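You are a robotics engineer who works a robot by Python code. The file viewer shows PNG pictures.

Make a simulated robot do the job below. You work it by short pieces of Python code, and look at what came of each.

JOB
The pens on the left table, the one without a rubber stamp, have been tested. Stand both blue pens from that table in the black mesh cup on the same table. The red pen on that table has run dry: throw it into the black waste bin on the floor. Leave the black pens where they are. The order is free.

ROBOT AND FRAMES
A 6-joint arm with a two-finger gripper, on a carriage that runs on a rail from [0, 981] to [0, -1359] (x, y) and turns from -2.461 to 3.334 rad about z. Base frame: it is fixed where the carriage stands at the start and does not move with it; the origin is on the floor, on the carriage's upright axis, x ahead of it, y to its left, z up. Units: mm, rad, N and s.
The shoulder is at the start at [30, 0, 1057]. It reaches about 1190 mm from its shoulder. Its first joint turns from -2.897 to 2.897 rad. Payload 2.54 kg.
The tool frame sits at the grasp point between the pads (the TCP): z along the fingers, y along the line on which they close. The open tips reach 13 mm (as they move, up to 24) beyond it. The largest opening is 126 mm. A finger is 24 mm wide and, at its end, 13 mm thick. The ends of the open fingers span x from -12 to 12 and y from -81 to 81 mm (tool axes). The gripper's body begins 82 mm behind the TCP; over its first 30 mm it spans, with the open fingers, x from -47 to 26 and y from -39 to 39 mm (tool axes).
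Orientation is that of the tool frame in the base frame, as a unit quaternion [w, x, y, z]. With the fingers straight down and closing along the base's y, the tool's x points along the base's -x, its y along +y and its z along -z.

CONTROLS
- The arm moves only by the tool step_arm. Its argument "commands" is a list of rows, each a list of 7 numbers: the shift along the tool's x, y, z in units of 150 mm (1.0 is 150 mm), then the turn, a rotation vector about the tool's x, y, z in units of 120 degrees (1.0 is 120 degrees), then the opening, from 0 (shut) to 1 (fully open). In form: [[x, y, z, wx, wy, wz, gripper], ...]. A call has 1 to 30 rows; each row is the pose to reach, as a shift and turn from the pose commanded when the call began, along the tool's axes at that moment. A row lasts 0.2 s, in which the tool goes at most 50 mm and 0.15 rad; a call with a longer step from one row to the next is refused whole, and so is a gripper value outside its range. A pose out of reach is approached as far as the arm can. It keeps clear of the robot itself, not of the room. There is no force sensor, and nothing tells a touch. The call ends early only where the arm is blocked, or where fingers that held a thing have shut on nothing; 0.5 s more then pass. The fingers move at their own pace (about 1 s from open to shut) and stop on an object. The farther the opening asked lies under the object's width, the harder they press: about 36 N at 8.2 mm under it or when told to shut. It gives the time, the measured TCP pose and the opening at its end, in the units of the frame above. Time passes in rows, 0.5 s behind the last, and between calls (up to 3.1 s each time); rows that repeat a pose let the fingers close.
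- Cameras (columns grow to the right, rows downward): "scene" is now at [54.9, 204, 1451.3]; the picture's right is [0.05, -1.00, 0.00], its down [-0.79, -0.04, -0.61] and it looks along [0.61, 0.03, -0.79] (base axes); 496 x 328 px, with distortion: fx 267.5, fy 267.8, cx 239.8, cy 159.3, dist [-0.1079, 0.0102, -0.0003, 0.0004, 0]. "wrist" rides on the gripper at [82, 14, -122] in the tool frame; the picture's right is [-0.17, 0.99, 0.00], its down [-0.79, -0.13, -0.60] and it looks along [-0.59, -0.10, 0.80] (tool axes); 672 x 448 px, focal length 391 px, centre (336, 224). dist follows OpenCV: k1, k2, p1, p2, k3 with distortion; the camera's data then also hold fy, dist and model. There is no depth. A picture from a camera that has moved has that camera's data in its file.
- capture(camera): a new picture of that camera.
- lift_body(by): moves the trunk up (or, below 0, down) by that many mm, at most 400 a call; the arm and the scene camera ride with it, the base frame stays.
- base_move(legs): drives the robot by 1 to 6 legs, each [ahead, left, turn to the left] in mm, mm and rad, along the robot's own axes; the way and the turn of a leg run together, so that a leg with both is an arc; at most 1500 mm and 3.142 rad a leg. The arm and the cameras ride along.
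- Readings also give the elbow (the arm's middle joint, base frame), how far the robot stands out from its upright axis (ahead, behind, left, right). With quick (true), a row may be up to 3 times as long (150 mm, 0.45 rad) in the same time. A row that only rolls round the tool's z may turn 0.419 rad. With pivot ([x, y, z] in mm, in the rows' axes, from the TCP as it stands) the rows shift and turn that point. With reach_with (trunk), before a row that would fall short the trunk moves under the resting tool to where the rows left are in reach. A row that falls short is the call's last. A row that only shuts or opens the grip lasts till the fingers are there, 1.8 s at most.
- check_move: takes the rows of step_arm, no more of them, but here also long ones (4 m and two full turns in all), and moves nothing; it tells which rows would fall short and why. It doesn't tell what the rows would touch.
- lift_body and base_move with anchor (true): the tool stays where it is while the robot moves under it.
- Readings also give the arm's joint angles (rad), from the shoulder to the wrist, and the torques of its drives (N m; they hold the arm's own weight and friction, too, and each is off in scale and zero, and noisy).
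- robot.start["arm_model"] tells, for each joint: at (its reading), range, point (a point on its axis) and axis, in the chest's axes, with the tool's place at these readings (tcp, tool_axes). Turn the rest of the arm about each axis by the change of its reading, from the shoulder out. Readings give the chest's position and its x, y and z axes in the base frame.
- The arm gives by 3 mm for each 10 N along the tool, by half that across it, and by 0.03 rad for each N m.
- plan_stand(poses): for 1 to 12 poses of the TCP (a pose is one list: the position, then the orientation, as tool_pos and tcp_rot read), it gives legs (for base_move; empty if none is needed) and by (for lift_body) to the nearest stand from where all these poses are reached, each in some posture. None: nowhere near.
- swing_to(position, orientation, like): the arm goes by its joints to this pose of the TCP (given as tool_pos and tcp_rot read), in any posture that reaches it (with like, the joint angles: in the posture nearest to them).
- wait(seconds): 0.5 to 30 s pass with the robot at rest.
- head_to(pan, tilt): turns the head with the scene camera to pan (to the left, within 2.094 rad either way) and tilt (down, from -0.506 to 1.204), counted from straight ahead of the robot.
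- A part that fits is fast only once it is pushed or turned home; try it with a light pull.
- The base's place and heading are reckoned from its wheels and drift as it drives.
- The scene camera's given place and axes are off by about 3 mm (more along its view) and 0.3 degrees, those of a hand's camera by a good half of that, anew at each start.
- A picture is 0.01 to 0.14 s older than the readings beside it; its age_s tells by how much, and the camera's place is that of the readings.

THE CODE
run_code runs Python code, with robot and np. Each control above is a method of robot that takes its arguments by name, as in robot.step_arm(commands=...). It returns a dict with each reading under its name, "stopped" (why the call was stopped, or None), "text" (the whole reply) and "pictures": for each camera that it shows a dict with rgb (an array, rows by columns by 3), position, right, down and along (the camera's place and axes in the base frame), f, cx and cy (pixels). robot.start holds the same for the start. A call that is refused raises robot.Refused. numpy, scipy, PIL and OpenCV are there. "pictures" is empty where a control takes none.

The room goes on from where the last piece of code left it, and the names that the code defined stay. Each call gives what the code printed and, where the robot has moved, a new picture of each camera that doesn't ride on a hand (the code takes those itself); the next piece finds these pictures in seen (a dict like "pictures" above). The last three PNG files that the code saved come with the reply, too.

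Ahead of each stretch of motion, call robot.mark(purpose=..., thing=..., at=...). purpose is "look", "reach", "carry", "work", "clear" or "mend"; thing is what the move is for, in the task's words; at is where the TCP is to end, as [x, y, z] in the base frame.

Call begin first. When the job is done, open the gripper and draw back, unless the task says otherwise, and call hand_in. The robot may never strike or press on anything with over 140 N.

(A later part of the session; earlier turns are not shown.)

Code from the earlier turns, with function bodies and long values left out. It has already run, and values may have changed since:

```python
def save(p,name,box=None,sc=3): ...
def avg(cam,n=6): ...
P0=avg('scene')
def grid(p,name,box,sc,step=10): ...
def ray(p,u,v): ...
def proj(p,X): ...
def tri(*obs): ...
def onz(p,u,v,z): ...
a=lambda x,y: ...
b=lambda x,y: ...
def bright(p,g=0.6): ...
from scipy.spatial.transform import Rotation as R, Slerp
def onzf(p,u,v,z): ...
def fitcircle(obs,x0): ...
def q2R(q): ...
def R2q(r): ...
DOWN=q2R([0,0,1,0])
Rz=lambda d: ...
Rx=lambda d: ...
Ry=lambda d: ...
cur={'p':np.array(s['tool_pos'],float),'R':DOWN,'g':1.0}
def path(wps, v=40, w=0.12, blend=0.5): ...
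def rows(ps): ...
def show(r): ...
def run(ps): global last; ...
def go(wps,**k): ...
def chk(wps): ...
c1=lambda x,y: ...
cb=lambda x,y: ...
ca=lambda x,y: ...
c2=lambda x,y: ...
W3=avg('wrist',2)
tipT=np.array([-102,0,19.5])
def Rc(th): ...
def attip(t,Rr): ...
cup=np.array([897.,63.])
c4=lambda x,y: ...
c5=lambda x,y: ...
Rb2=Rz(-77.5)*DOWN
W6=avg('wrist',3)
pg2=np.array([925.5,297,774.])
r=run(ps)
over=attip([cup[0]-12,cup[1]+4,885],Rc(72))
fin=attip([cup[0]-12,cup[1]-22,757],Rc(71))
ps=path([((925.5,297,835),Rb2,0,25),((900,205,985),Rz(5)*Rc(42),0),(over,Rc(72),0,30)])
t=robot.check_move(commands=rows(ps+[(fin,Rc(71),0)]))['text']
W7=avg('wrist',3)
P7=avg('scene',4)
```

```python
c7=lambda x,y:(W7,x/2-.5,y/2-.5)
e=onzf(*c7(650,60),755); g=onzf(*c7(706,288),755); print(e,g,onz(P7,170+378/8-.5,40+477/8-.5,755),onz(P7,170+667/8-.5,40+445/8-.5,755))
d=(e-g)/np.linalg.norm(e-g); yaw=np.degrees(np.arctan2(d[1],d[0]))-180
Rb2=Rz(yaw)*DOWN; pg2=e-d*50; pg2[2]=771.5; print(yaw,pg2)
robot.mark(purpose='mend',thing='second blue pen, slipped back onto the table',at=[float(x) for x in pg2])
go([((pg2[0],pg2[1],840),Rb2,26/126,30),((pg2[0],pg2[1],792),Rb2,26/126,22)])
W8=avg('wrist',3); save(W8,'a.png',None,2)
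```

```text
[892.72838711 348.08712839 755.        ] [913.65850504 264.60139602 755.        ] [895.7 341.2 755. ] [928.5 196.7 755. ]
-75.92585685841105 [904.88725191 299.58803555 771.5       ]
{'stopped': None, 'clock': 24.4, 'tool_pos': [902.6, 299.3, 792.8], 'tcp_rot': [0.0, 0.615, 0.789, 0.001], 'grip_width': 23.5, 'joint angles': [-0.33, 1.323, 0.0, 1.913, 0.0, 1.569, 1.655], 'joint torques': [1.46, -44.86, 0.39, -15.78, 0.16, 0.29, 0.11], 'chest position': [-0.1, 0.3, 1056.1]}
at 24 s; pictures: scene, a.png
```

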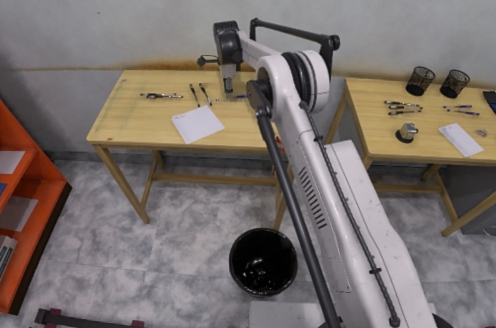

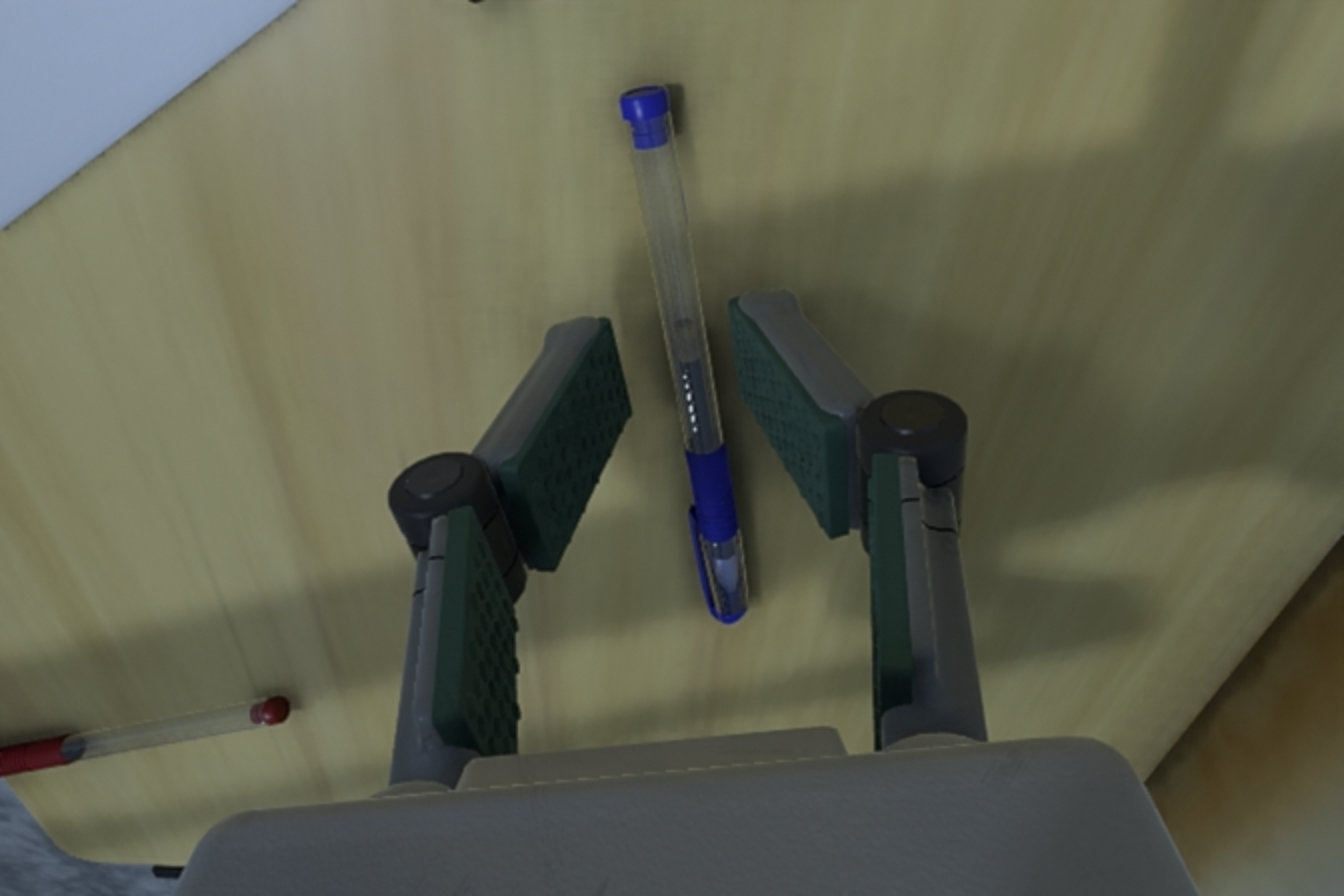

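```python
c8=lambda x,y:(W8,x/2-.5,y/2-.5)
Rm=q2R(last['tcp_rot']);pm=np.array(last['tool_pos'])
for t in [(644,95),(706,450),(730,620)]: print(Rm.inv().apply(onzf(*c8(*t),755)-pm).round(1))
pg2=pg2+Rb2.apply([0,1.5,0]); pg2[2]=771.0
ps=path([(pg2,Rb2,26/126,10)]); ps+=[(pg2,Rb2,0.)]
r=run(ps)
W9=avg('wrist',3)
im=np.hstack([bright(W3)['rgb'][40:350,260:420],bright(W9)['rgb'][40:350,260:420]]); save(im,'a.png',None,4)
```

```text
[48.3  1.6 37.9]
[-37.8   1.3  37.8]
[-103.4   -0.6   37.7]
{'stopped': None, 'clock': 26.5, 'tool_pos': [905.1, 299.4, 772.5], 'tcp_rot': [0.0, 0.615, 0.789, 0.0], 'grip_width': 7.8, 'joint angles': [-0.33, 1.361, 0.0, 1.92, 0.0, 1.571, 1.655], 'joint torques': [0.94, -44.77, 0.5, -13.8, 0.23, 0.18, 0.17], 'chest position': [-0.3, 0.2, 1056.0]}
at 27 s; pictures: scene, a.png
```

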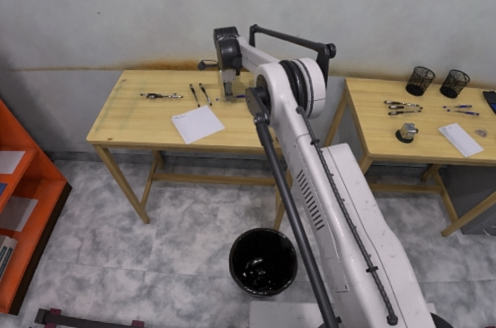

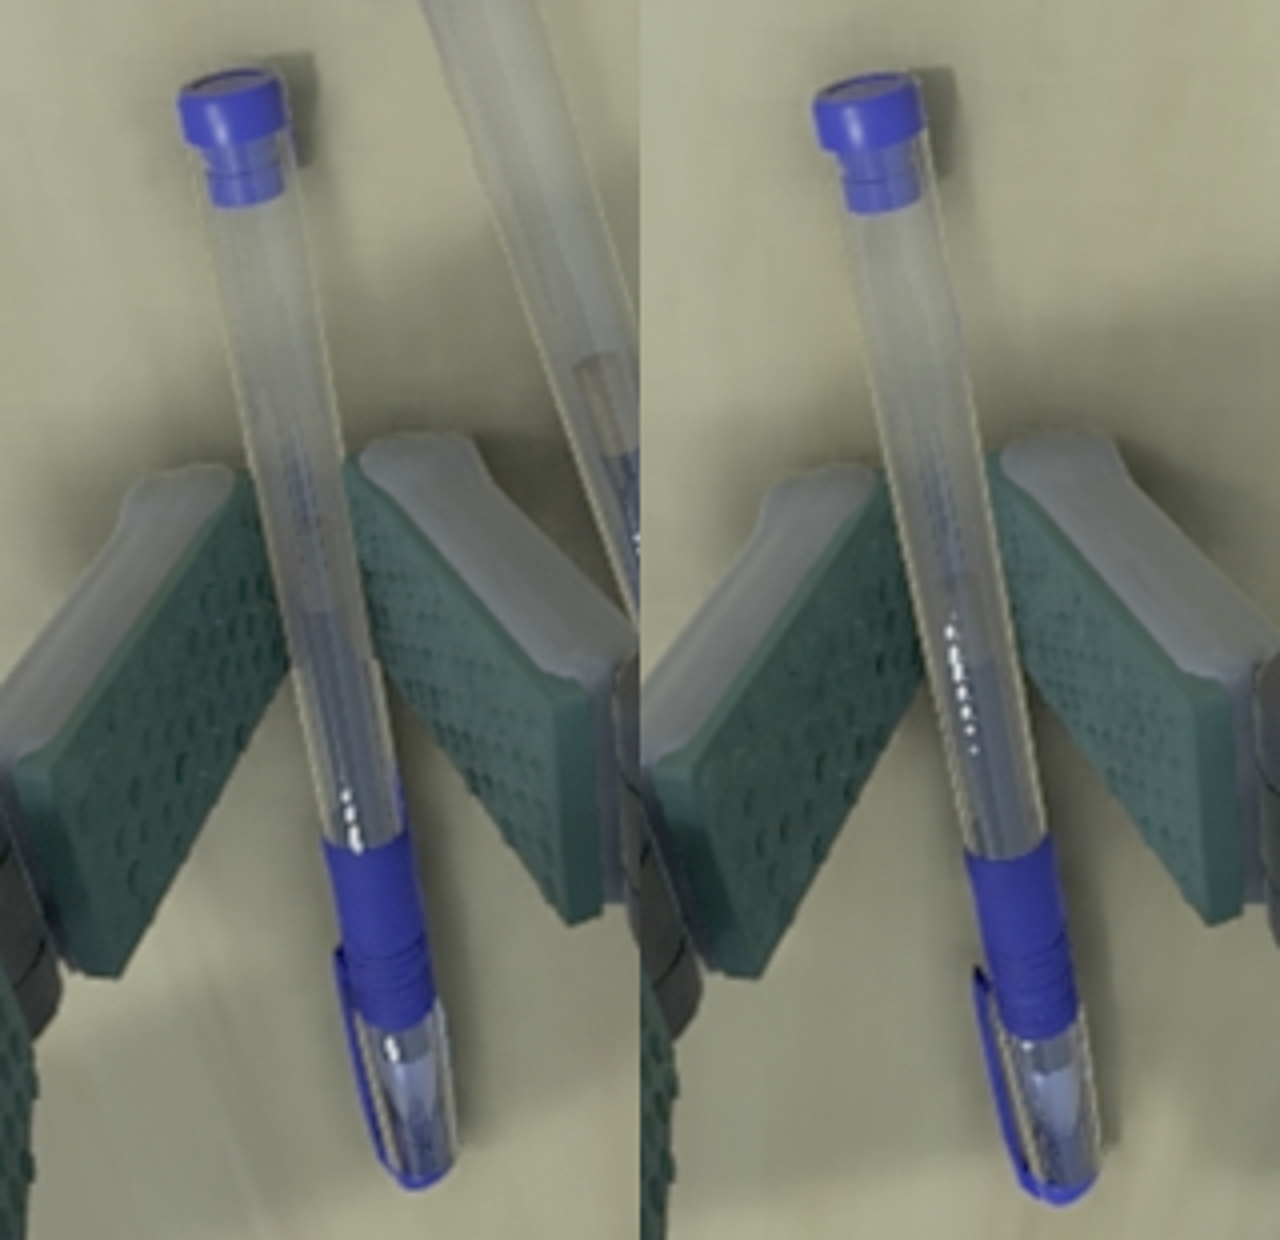

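```python
tipT=np.array([-103,0,18.])
over=attip([cup[0]-12,cup[1]+4,885],Rc(72)); fin=attip([cup[0]-12,cup[1]-22,757],Rc(71))
ps=path([(pg2+[0,0,15],Rb2,0,8),(pg2+[0,0,62],Rb2,0,20),((895,205,985),Rz(5)*Rc(42),0,28),(over,Rc(72),0,25)],w=0.1)
t=robot.check_move(commands=rows(ps+[(fin,Rc(71),0)]))['text'];print(len(ps),t); assert 'every row' in t
robot.mark(purpose='carry',thing='second blue pen into the black mesh cup',at=[float(x) for x in fin])
run(ps)
W10=avg('wrist',3); save(W10,'a.png',None,2); P10=avg('scene',3); grid(P10,'b.png',(220,10,380,130),8)
```

```text
20 every row is in reach
{'stopped': None, 'clock': 31.1, 'tool_pos': [883.3, 79.7, 989.3], 'tcp_rot': [-0.417, 0.57, 0.574, 0.414], 'grip_width': 7.8, 'joint angles': [0.168, 1.115, 0.0, 2.054, 1.251, 1.733, 1.517], 'joint torques': [1.26, -42.0, 0.96, -14.32, 1.69, 0.3, 0.11], 'chest position': [-0.1, 0.2, 1056.0]}
at 31 s; pictures: scene, a.png, b.png
```

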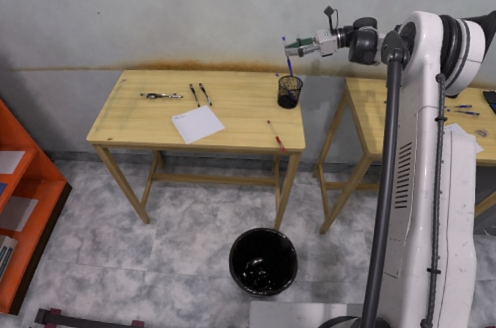

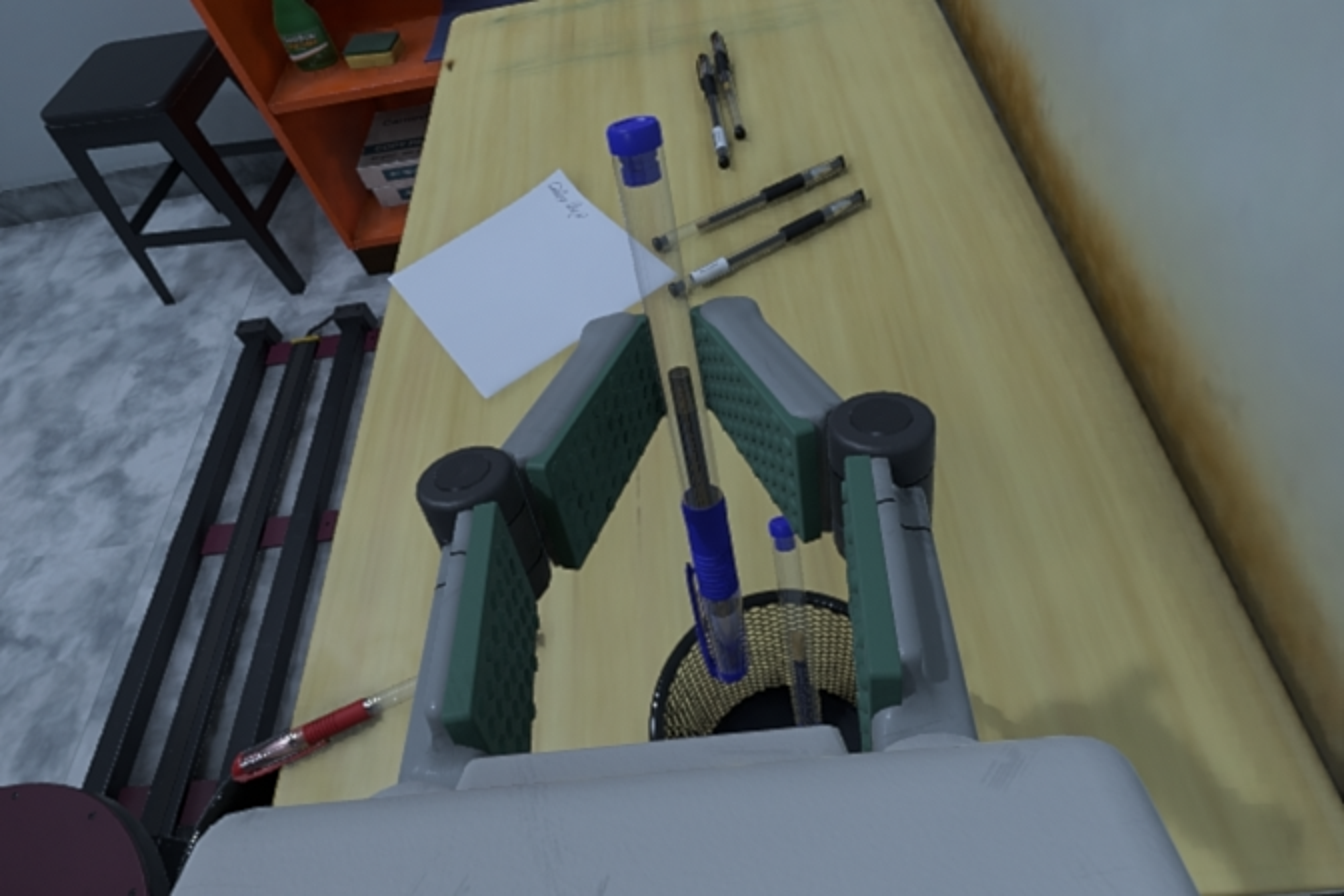

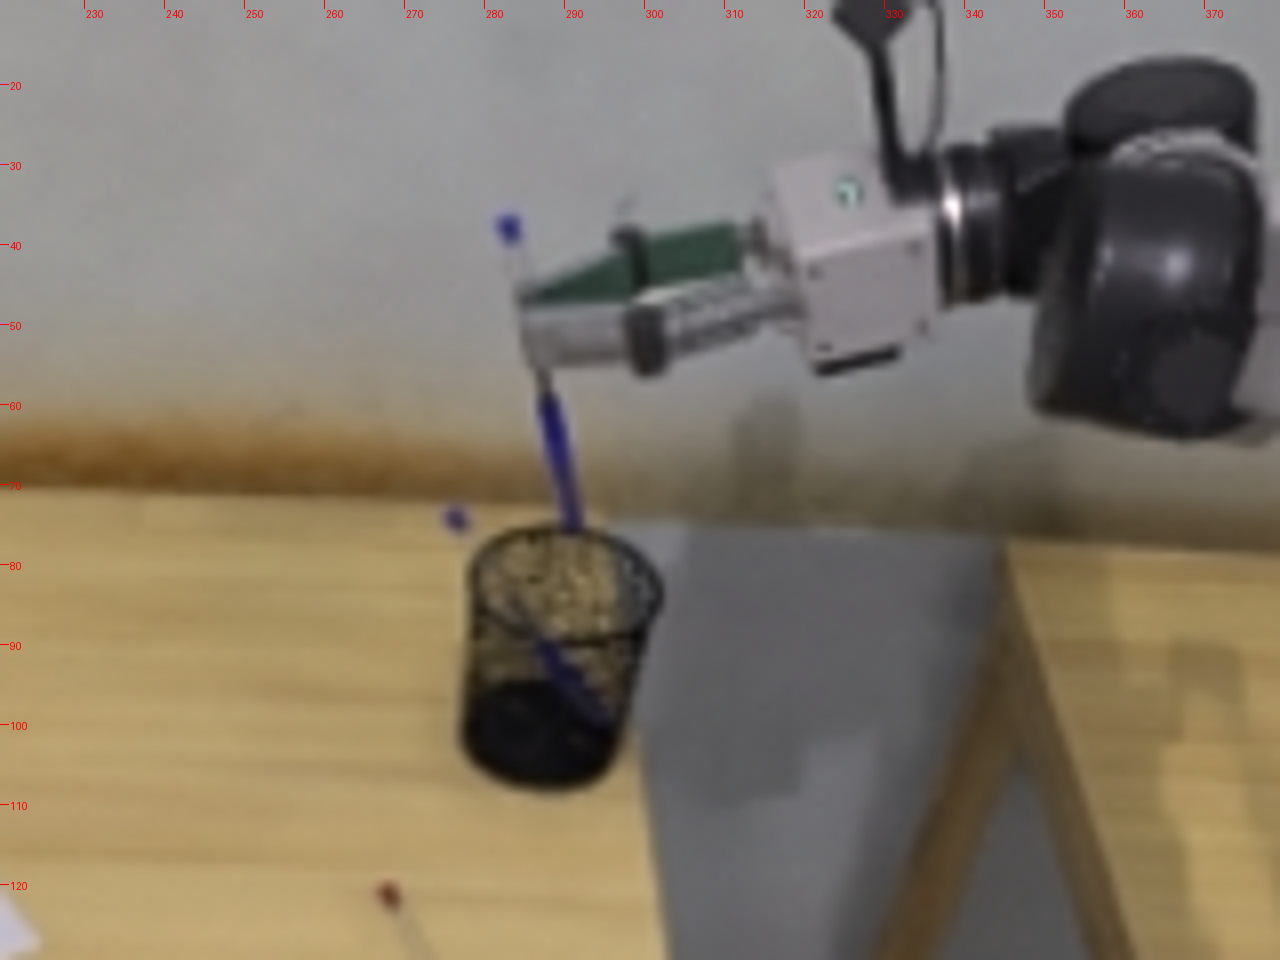

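```python
go([(fin,Rc(71),0,22)])
robot.mark(purpose='clear',thing='second blue pen in the black mesh cup',at=[float(x) for x in fin])
run([(fin,Rc(71),26/126)])
W11=avg('wrist',3); save(W11,'a.png',None,2); P11=avg('scene',3); grid(P11,'b.png',(220,10,380,130),8)
```

```text
{'stopped': None, 'clock': 33.2, 'tool_pos': [886.1, 57.6, 861.7], 'tcp_rot': [-0.413, 0.572, 0.576, 0.413], 'grip_width': 7.8, 'joint angles': [0.192, 1.311, 0.0, 2.175, 1.237, 1.754, 1.506], 'joint torques': [1.19, -43.52, 0.9, -13.42, 1.47, 0.26, 0.07], 'chest position': [-0.1, 0.3, 1056.0]}
{'stopped': None, 'clock': 33.7, 'tool_pos': [886.0, 57.5, 861.7], 'tcp_rot': [-0.413, 0.573, 0.576, 0.413], 'grip_width': 24.8, 'joint angles': [0.192, 1.311, 0.0, 2.175, 1.237, 1.754, 1.504], 'joint torques': [1.1, -43.09, 0.66, -13.53, 1.56, 0.28, 0.15], 'chest position': [-0.1, 0.3, 1056.0]}
at 34 s; pictures: scene, a.png, b.png
```

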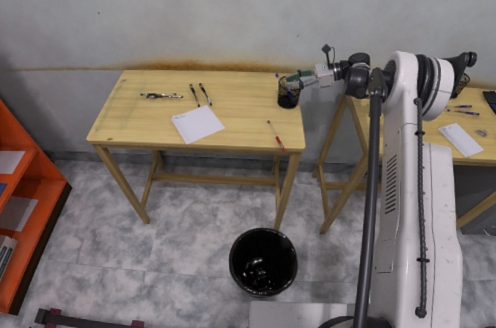

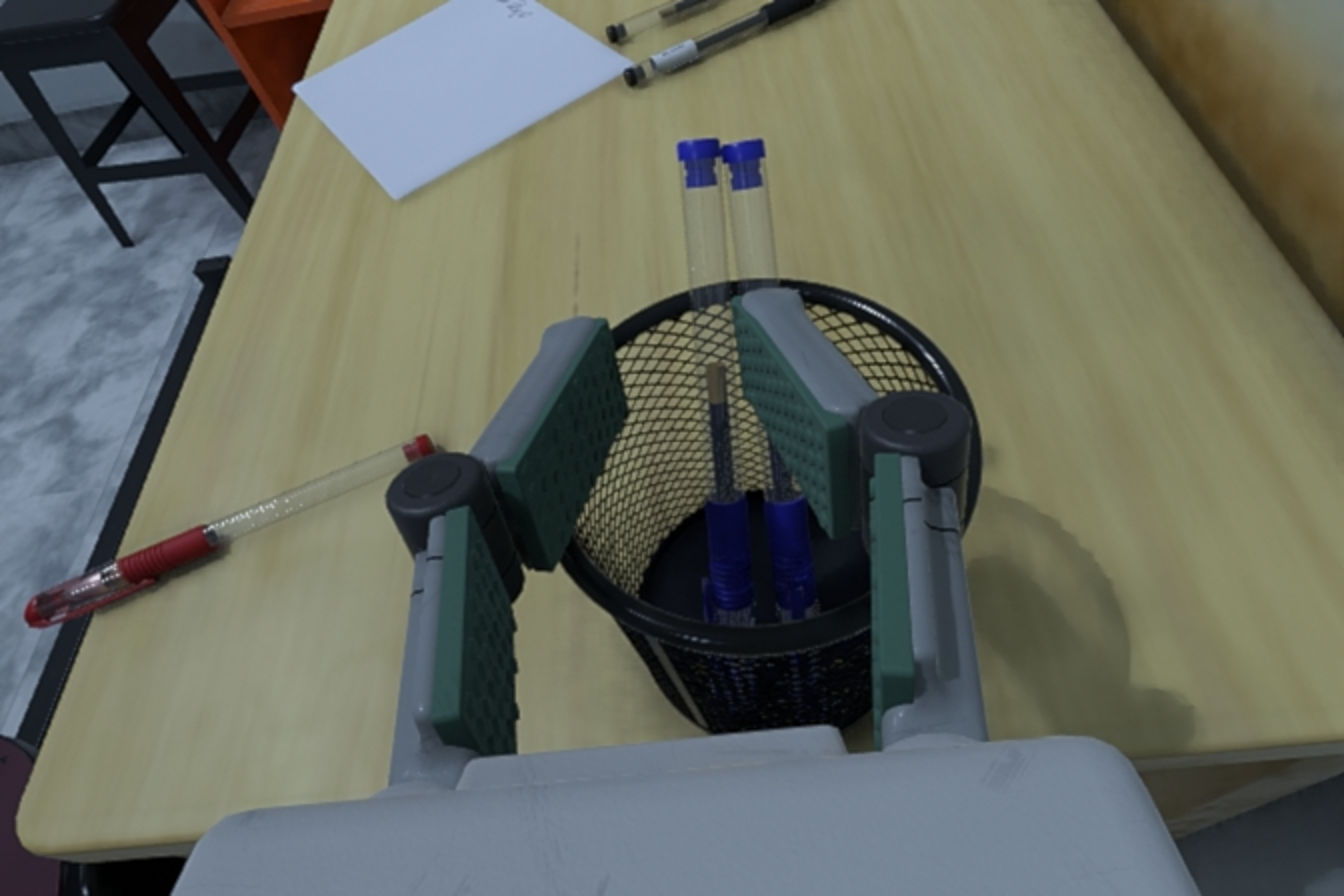

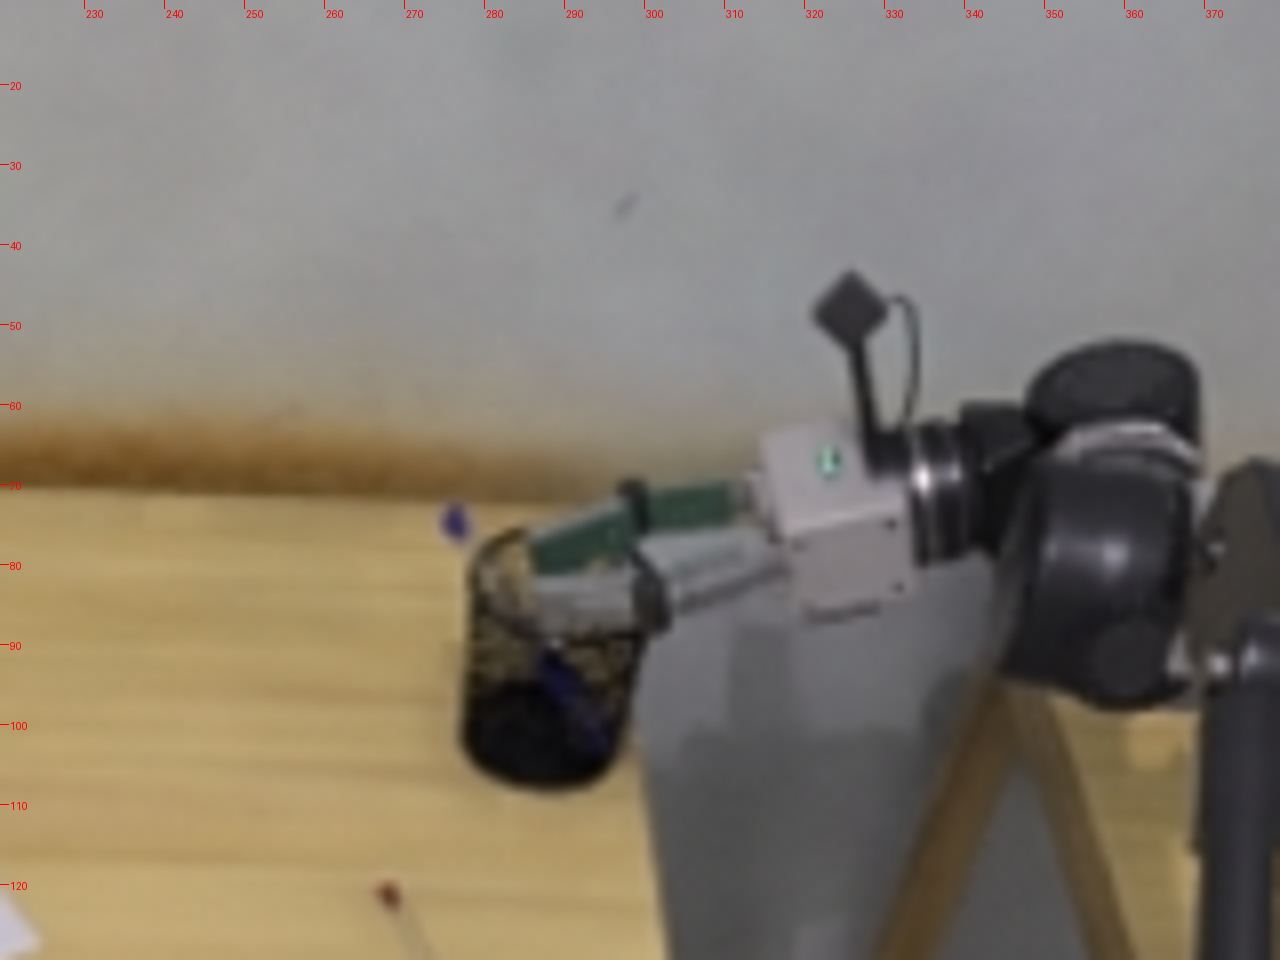

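```python
c11=lambda x,y:(W11,x/2-.5,y/2-.5)
e=onzf(*c11(420,447),755); g=onzf(*c11(207,539),755); c=onzf(*c11(32,613),755); print(e,g,c)
d=(e-c)/np.linalg.norm(e-c); yaw=np.degrees(np.arctan2(d[1],d[0])); Rred=Rz(yaw)*DOWN
pr=g+d*16; pr[2]=771.; print(yaw,pr)
mid=Slerp([0,1],R.concatenate([Rc(68),Rred]))(0.5)
ps=path([((882,53,910),Rc(68),28/126,25),((785,85,930),mid,28/126),((pr[0],pr[1],840),Rred,28/126),((pr[0],pr[1],792),Rred,28/126,22)],w=0.135)
t=robot.check_move(commands=rows(ps+[(pr,Rred,0)]))['text'];print(len(ps),t); assert 'every row' in t
robot.mark(purpose='reach',thing='red pen',at=[float(x) for x in pr])
run(ps)
W12=avg('wrist',3); save(W12,'a.png',None,2)
```

```text
[776.77567839 139.32735078 755.        ] [700.00371225 110.84132111 755.        ] [639.95278861  89.29672291 755.        ]
20.0854335221878 [715.03061772 116.33605606 771.        ]
23 every row is in reach
{'stopped': None, 'clock': 38.7, 'tool_pos': [715.8, 115.6, 791.4], 'tcp_rot': [-0.001, -0.175, 0.985, 0.003], 'grip_width': 24.8, 'joint angles': [-0.166, 0.855, 0.0, 2.468, 0.005, 1.573, -0.187], 'joint torques': [1.09, -33.52, 0.62, -10.93, 0.15, 0.25, 0.11], 'chest position': [-0.1, 0.3, 1056.0]}
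at 39 s; pictures: scene, a.png
```

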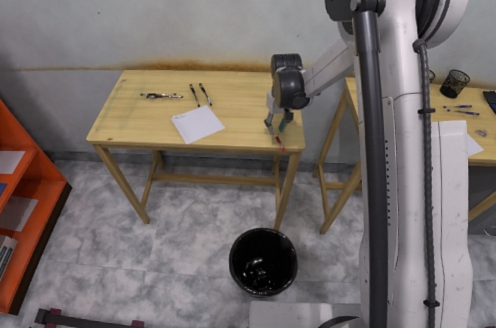

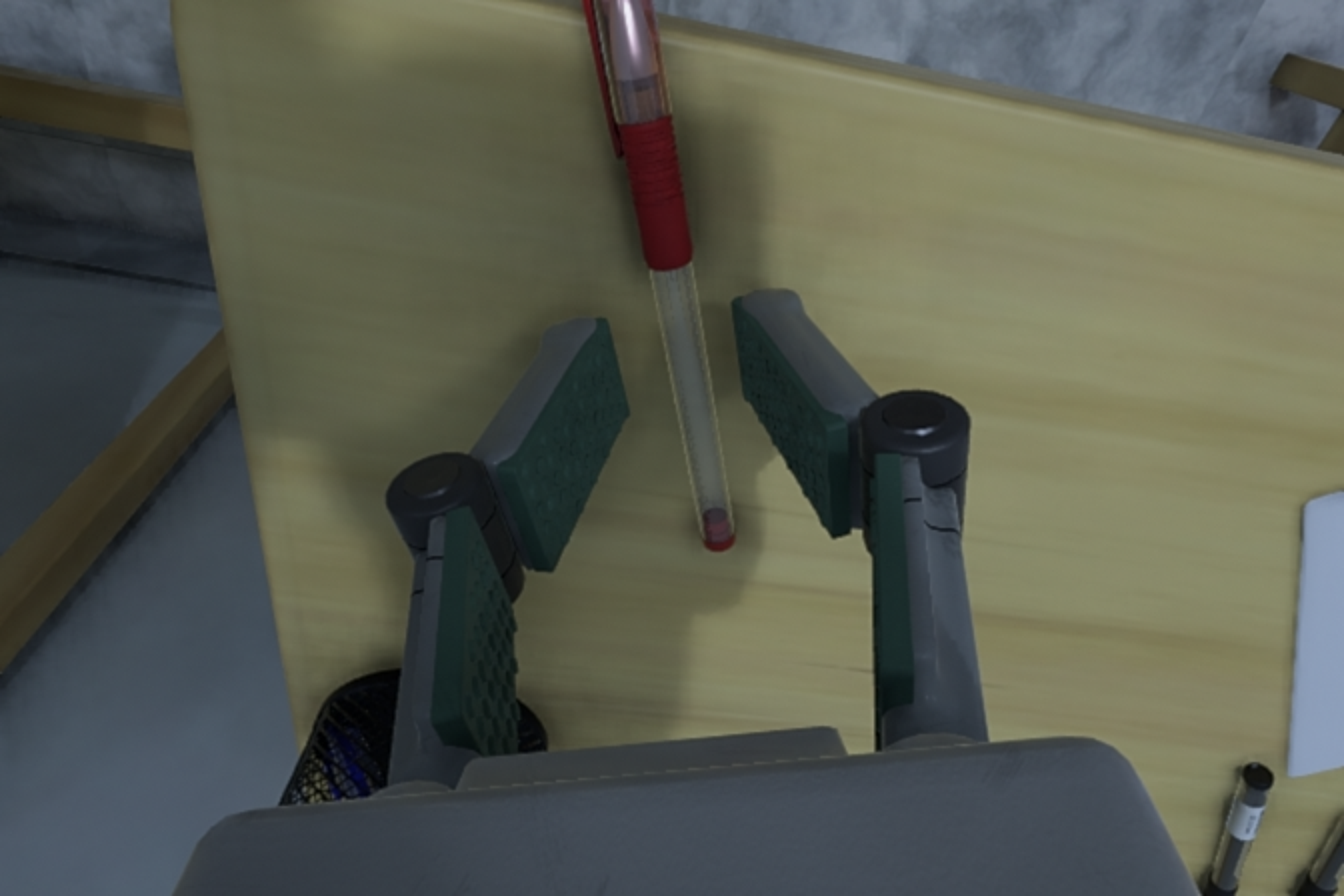

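```python
c12=lambda x,y:(W12,x/2-.5,y/2-.5)
Rm=q2R(last['tcp_rot']);pm=np.array(last['tool_pos'])
for t in [(670,265),(719,545)]: print(Rm.inv().apply(onzf(*c12(*t),755)-pm).round(1))
pr=pr+Rred.apply([0,0.7,0])
ps=path([(pr,Rred,28/126,10)]); ps+=[(pr,Rred,0.)]
r=run(ps)
W13=avg('wrist',3)
im=np.hstack([bright(W9)['rgb'][40:350,260:420],bright(W13)['rgb'][40:350,260:420]]); save(im,'a.png',None,4)
```

```text
[15.1  2.6 36.4]
[-68.1   2.3  36.4]
{'stopped': None, 'clock': 40.7, 'tool_pos': [715.3, 116.1, 772.8], 'tcp_rot': [0.0, -0.174, 0.985, 0.0], 'grip_width': 7.9, 'joint angles': [-0.168, 0.888, 0.0, 2.499, 0.0, 1.571, -0.185], 'joint torques': [-0.1, -32.6, 0.39, -9.68, 0.58, 0.37, 0.14], 'chest position': [-0.2, 0.3, 1056.0]}
at 41 s; pictures: scene, a.png
```

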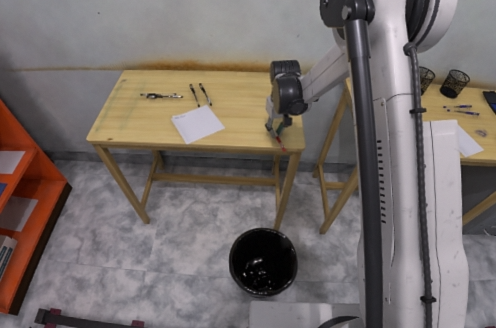

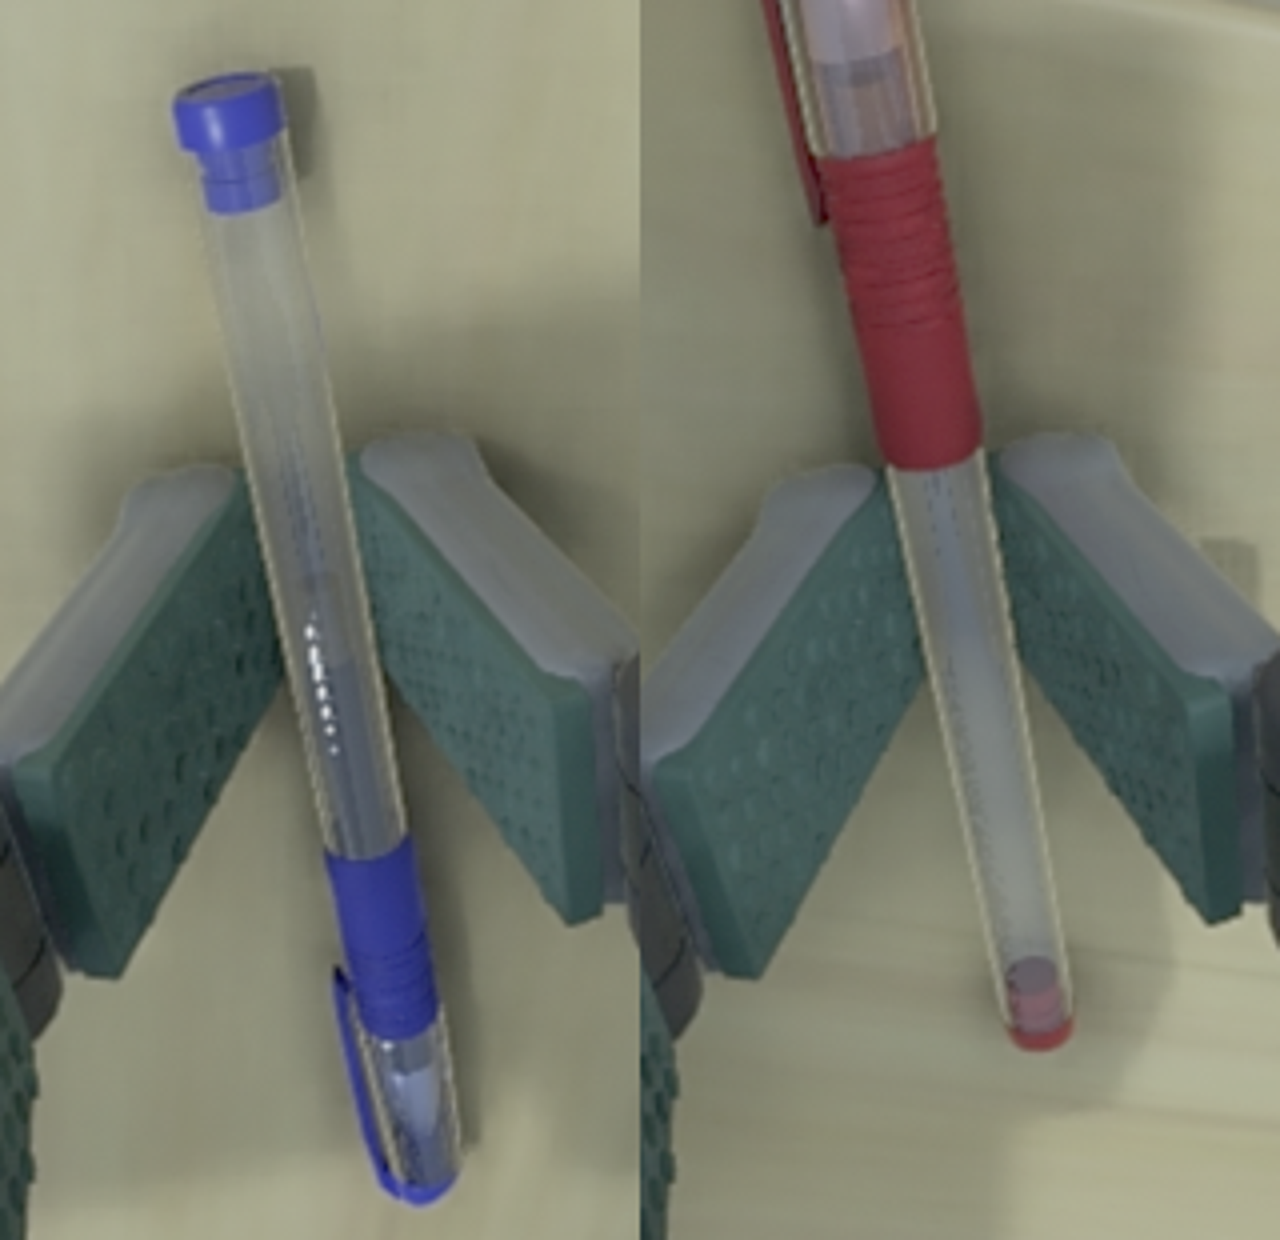

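```python
ps=path([(pr+[0,0,14],Rred,0,8),(pr+[-10,0,52],Rred,0,18),((422,128,818),Rred,0,32)])
t=robot.check_move(commands=rows(ps))['text'];print(len(ps),t); assert 'every row' in t
robot.mark(purpose='carry',thing='red pen to the black waste bin',at=[422.,128.,553.])
r=run(ps); print(r['stands out'],r['elbow'],r['trunk travel left (down, up)'])
W14=avg('wrist',3); save(W14,'a.png',None,2)
```

```text
15 every row is in reach
{'stopped': None, 'clock': 44.1, 'tool_pos': [423.7, 127.5, 818.9], 'tcp_rot': [0.0, -0.174, 0.985, 0.001], 'grip_width': 7.9, 'joint angles': [-0.314, 0.48, 0.0, 2.88, 0.002, 1.571, -0.037], 'joint torques': [0.53, -19.22, 0.47, -5.24, 0.15, 0.25, 0.2], 'chest position': [-0.1, 0.3, 1056.0]}
[473.0, 238.0, 1211.0, 1589.0] [228.2, 64.2, 1451.9] [-277.0, 213.0]
at 44 s; pictures: scene, a.png
```

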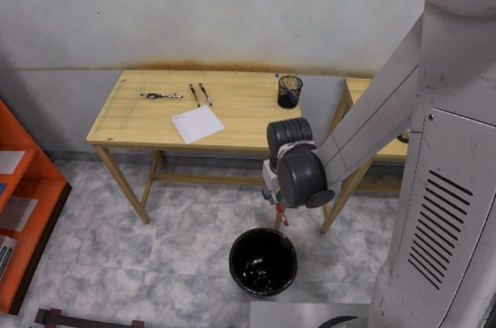

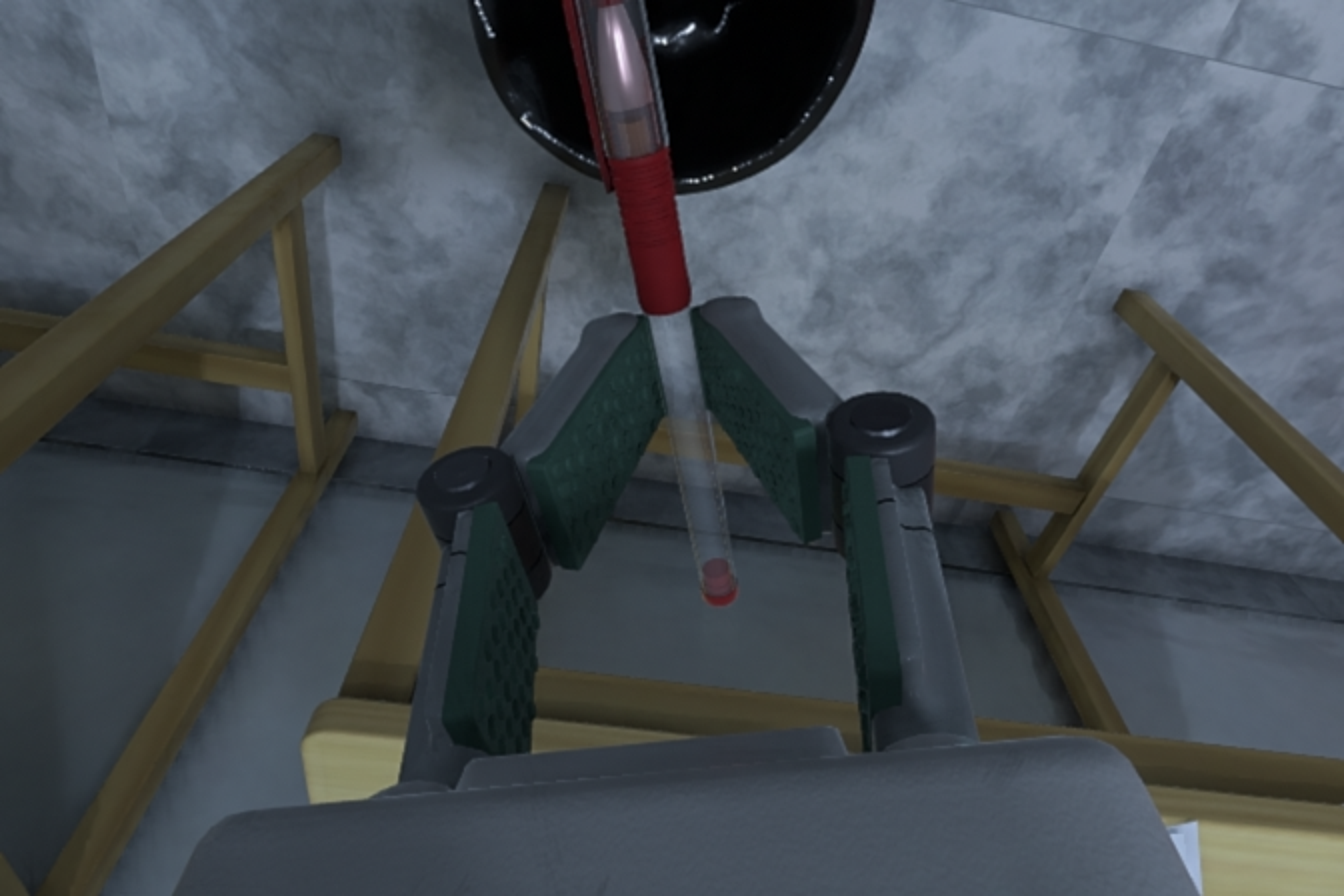

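```python
c14=lambda x,y:(W14,x/2-.5,y/2-.5)
ob=[(P0,215+x/10-.5,215+y/10-.5) for x,y in [(470,127),(140,450),(828,500),(500,812),(700,200),(240,215),(230,700),(740,712)]]+[c14(*t) for t in [(469,5),(490,80),(540,145),(700,192),(790,152),(850,75),(874,5)]]
f=fitcircle(ob,[412,126,300,147]); print(f)
assert np.linalg.norm(f[0][:2]-[416,126])<25
r=robot.lift_body(by=-260); show(r)
cur.update(p=np.array(r['tool_pos']),R=q2R(r['tcp_rot']))
W15=avg('wrist',2); save(W15,'a.png',None,2)
```

```text
(array([410.2, 124.3, 306.3, 146.5]), array([ 0.9, -0.1, -0.1, -0.4,  4.9,  1.7,  2.1,  0.6, -4. , -0.3, -0.3,
       -2.3, -0.9, -1.2, -0.7]))
{'stopped': None, 'clock': 47.7, 'tool_pos': [423.0, 128.3, 560.3], 'tcp_rot': [0.0, -0.174, 0.985, 0.001], 'grip_width': 7.9, 'joint angles': [-0.314, 0.476, 0.0, 2.876, 0.002, 1.571, -0.037], 'joint torques': [0.72, -18.91, 0.3, -5.48, 0.03, 0.1, 0.11], 'chest position': [1.2, -0.4, 797.3]}
at 48 s; pictures: scene, a.png
```

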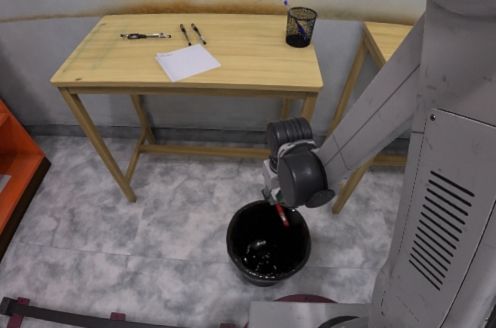

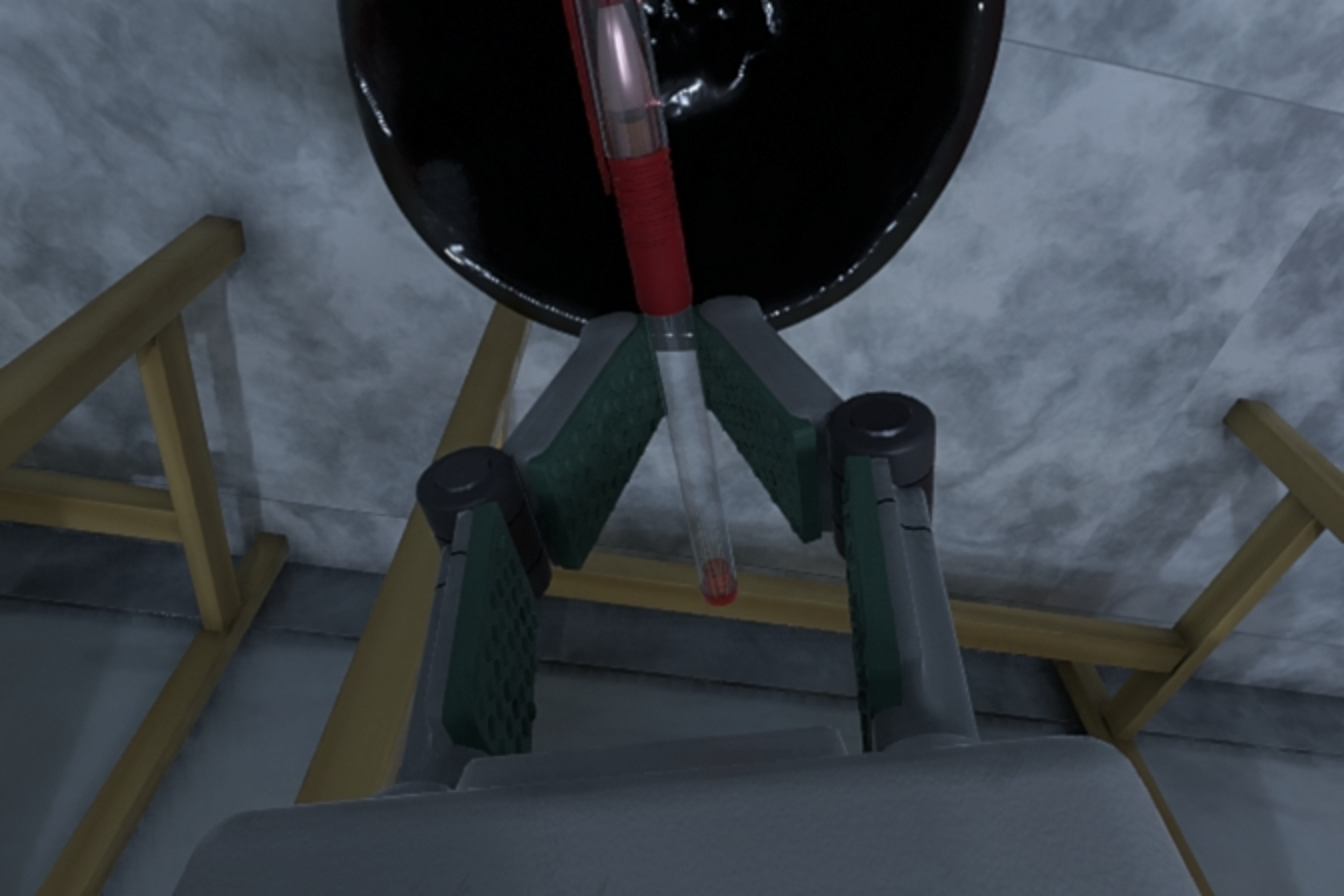

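```python
robot.mark(purpose='clear',thing='red pen into the black waste bin',at=[float(x) for x in cur['p']])
run([(cur['p'],cur['R'],0.7)])
W16=avg('wrist',3); save(bright(W16),'a.png',None,2); P16=avg('scene',4); grid(bright(P16),'b.png',(210,185,330,300),9)
```

```text
{'stopped': None, 'clock': 48.6, 'tool_pos': [422.2, 128.3, 560.5], 'tcp_rot': [0.0, -0.174, 0.985, 0.001], 'grip_width': 87.0, 'joint angles': [-0.314, 0.482, 0.0, 2.882, 0.002, 1.571, -0.037], 'joint torques': [1.16, -19.64, 0.75, -5.83, 0.11, 0.21, 0.16], 'chest position': [1.2, -0.4, 797.8]}
at 50 s; pictures: scene, a.png, b.png
```

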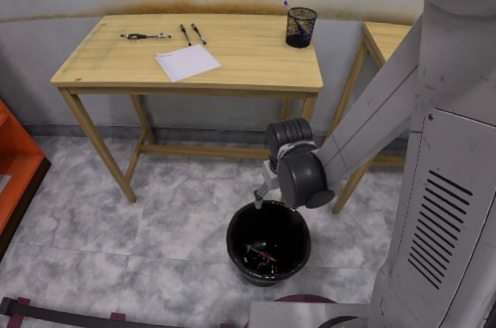

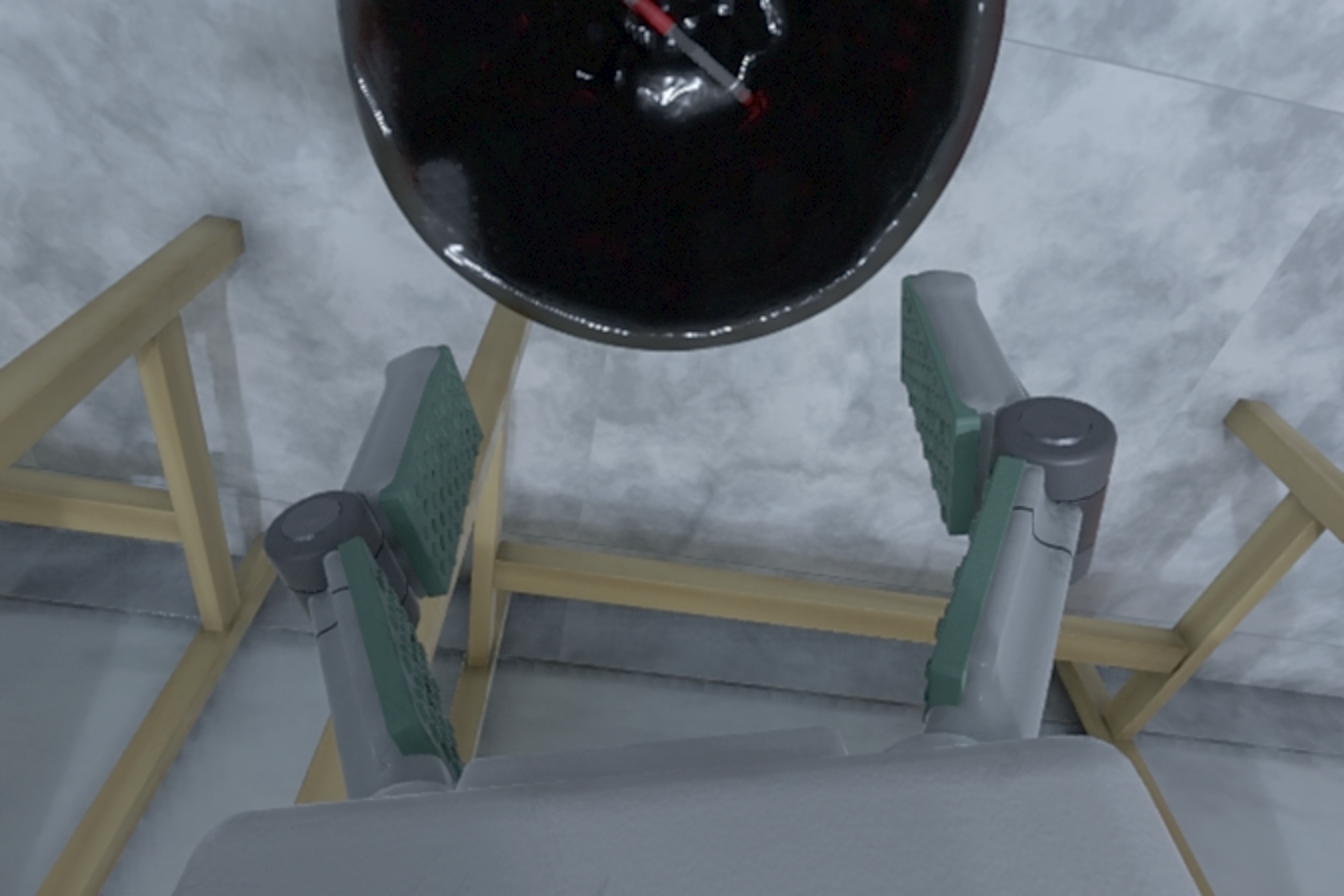

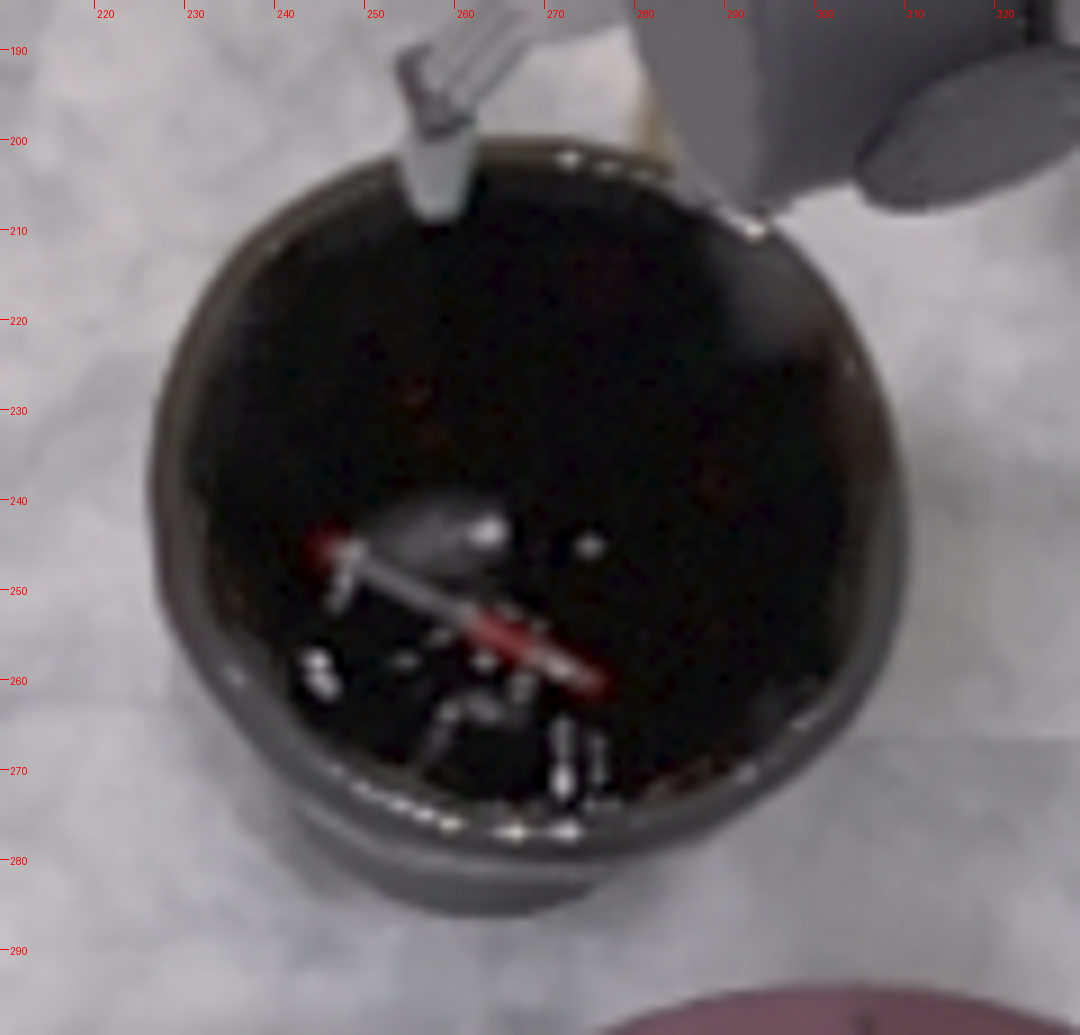

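```python
end=cur['p']+[0,0,150]
ps=path([(end,cur['R'],1.0)])
t=robot.check_move(commands=rows(ps))['text']; assert 'every row' in t
robot.mark(purpose='clear',thing='black waste bin',at=[float(x) for x in end])
run(ps)
P17=avg('scene',4); grid(P17,'a.png',(100,0,340,100),6)
W17=avg('wrist',2); save(W17,'b.png',None,2)
```

```text
{'stopped': None, 'clock': 51.2, 'tool_pos': [423.8, 125.4, 707.7], 'tcp_rot': [0.001, -0.174, 0.985, -0.001], 'grip_width': 124.4, 'joint angles': [-0.311, 0.068, 0.0, 2.386, -0.002, 1.569, -0.042], 'joint torques': [0.32, -13.73, 0.66, -11.73, 0.06, 0.1, 0.22], 'chest position': [1.2, -0.4, 797.7]}
at 52 s; pictures: scene, a.png, b.png
```

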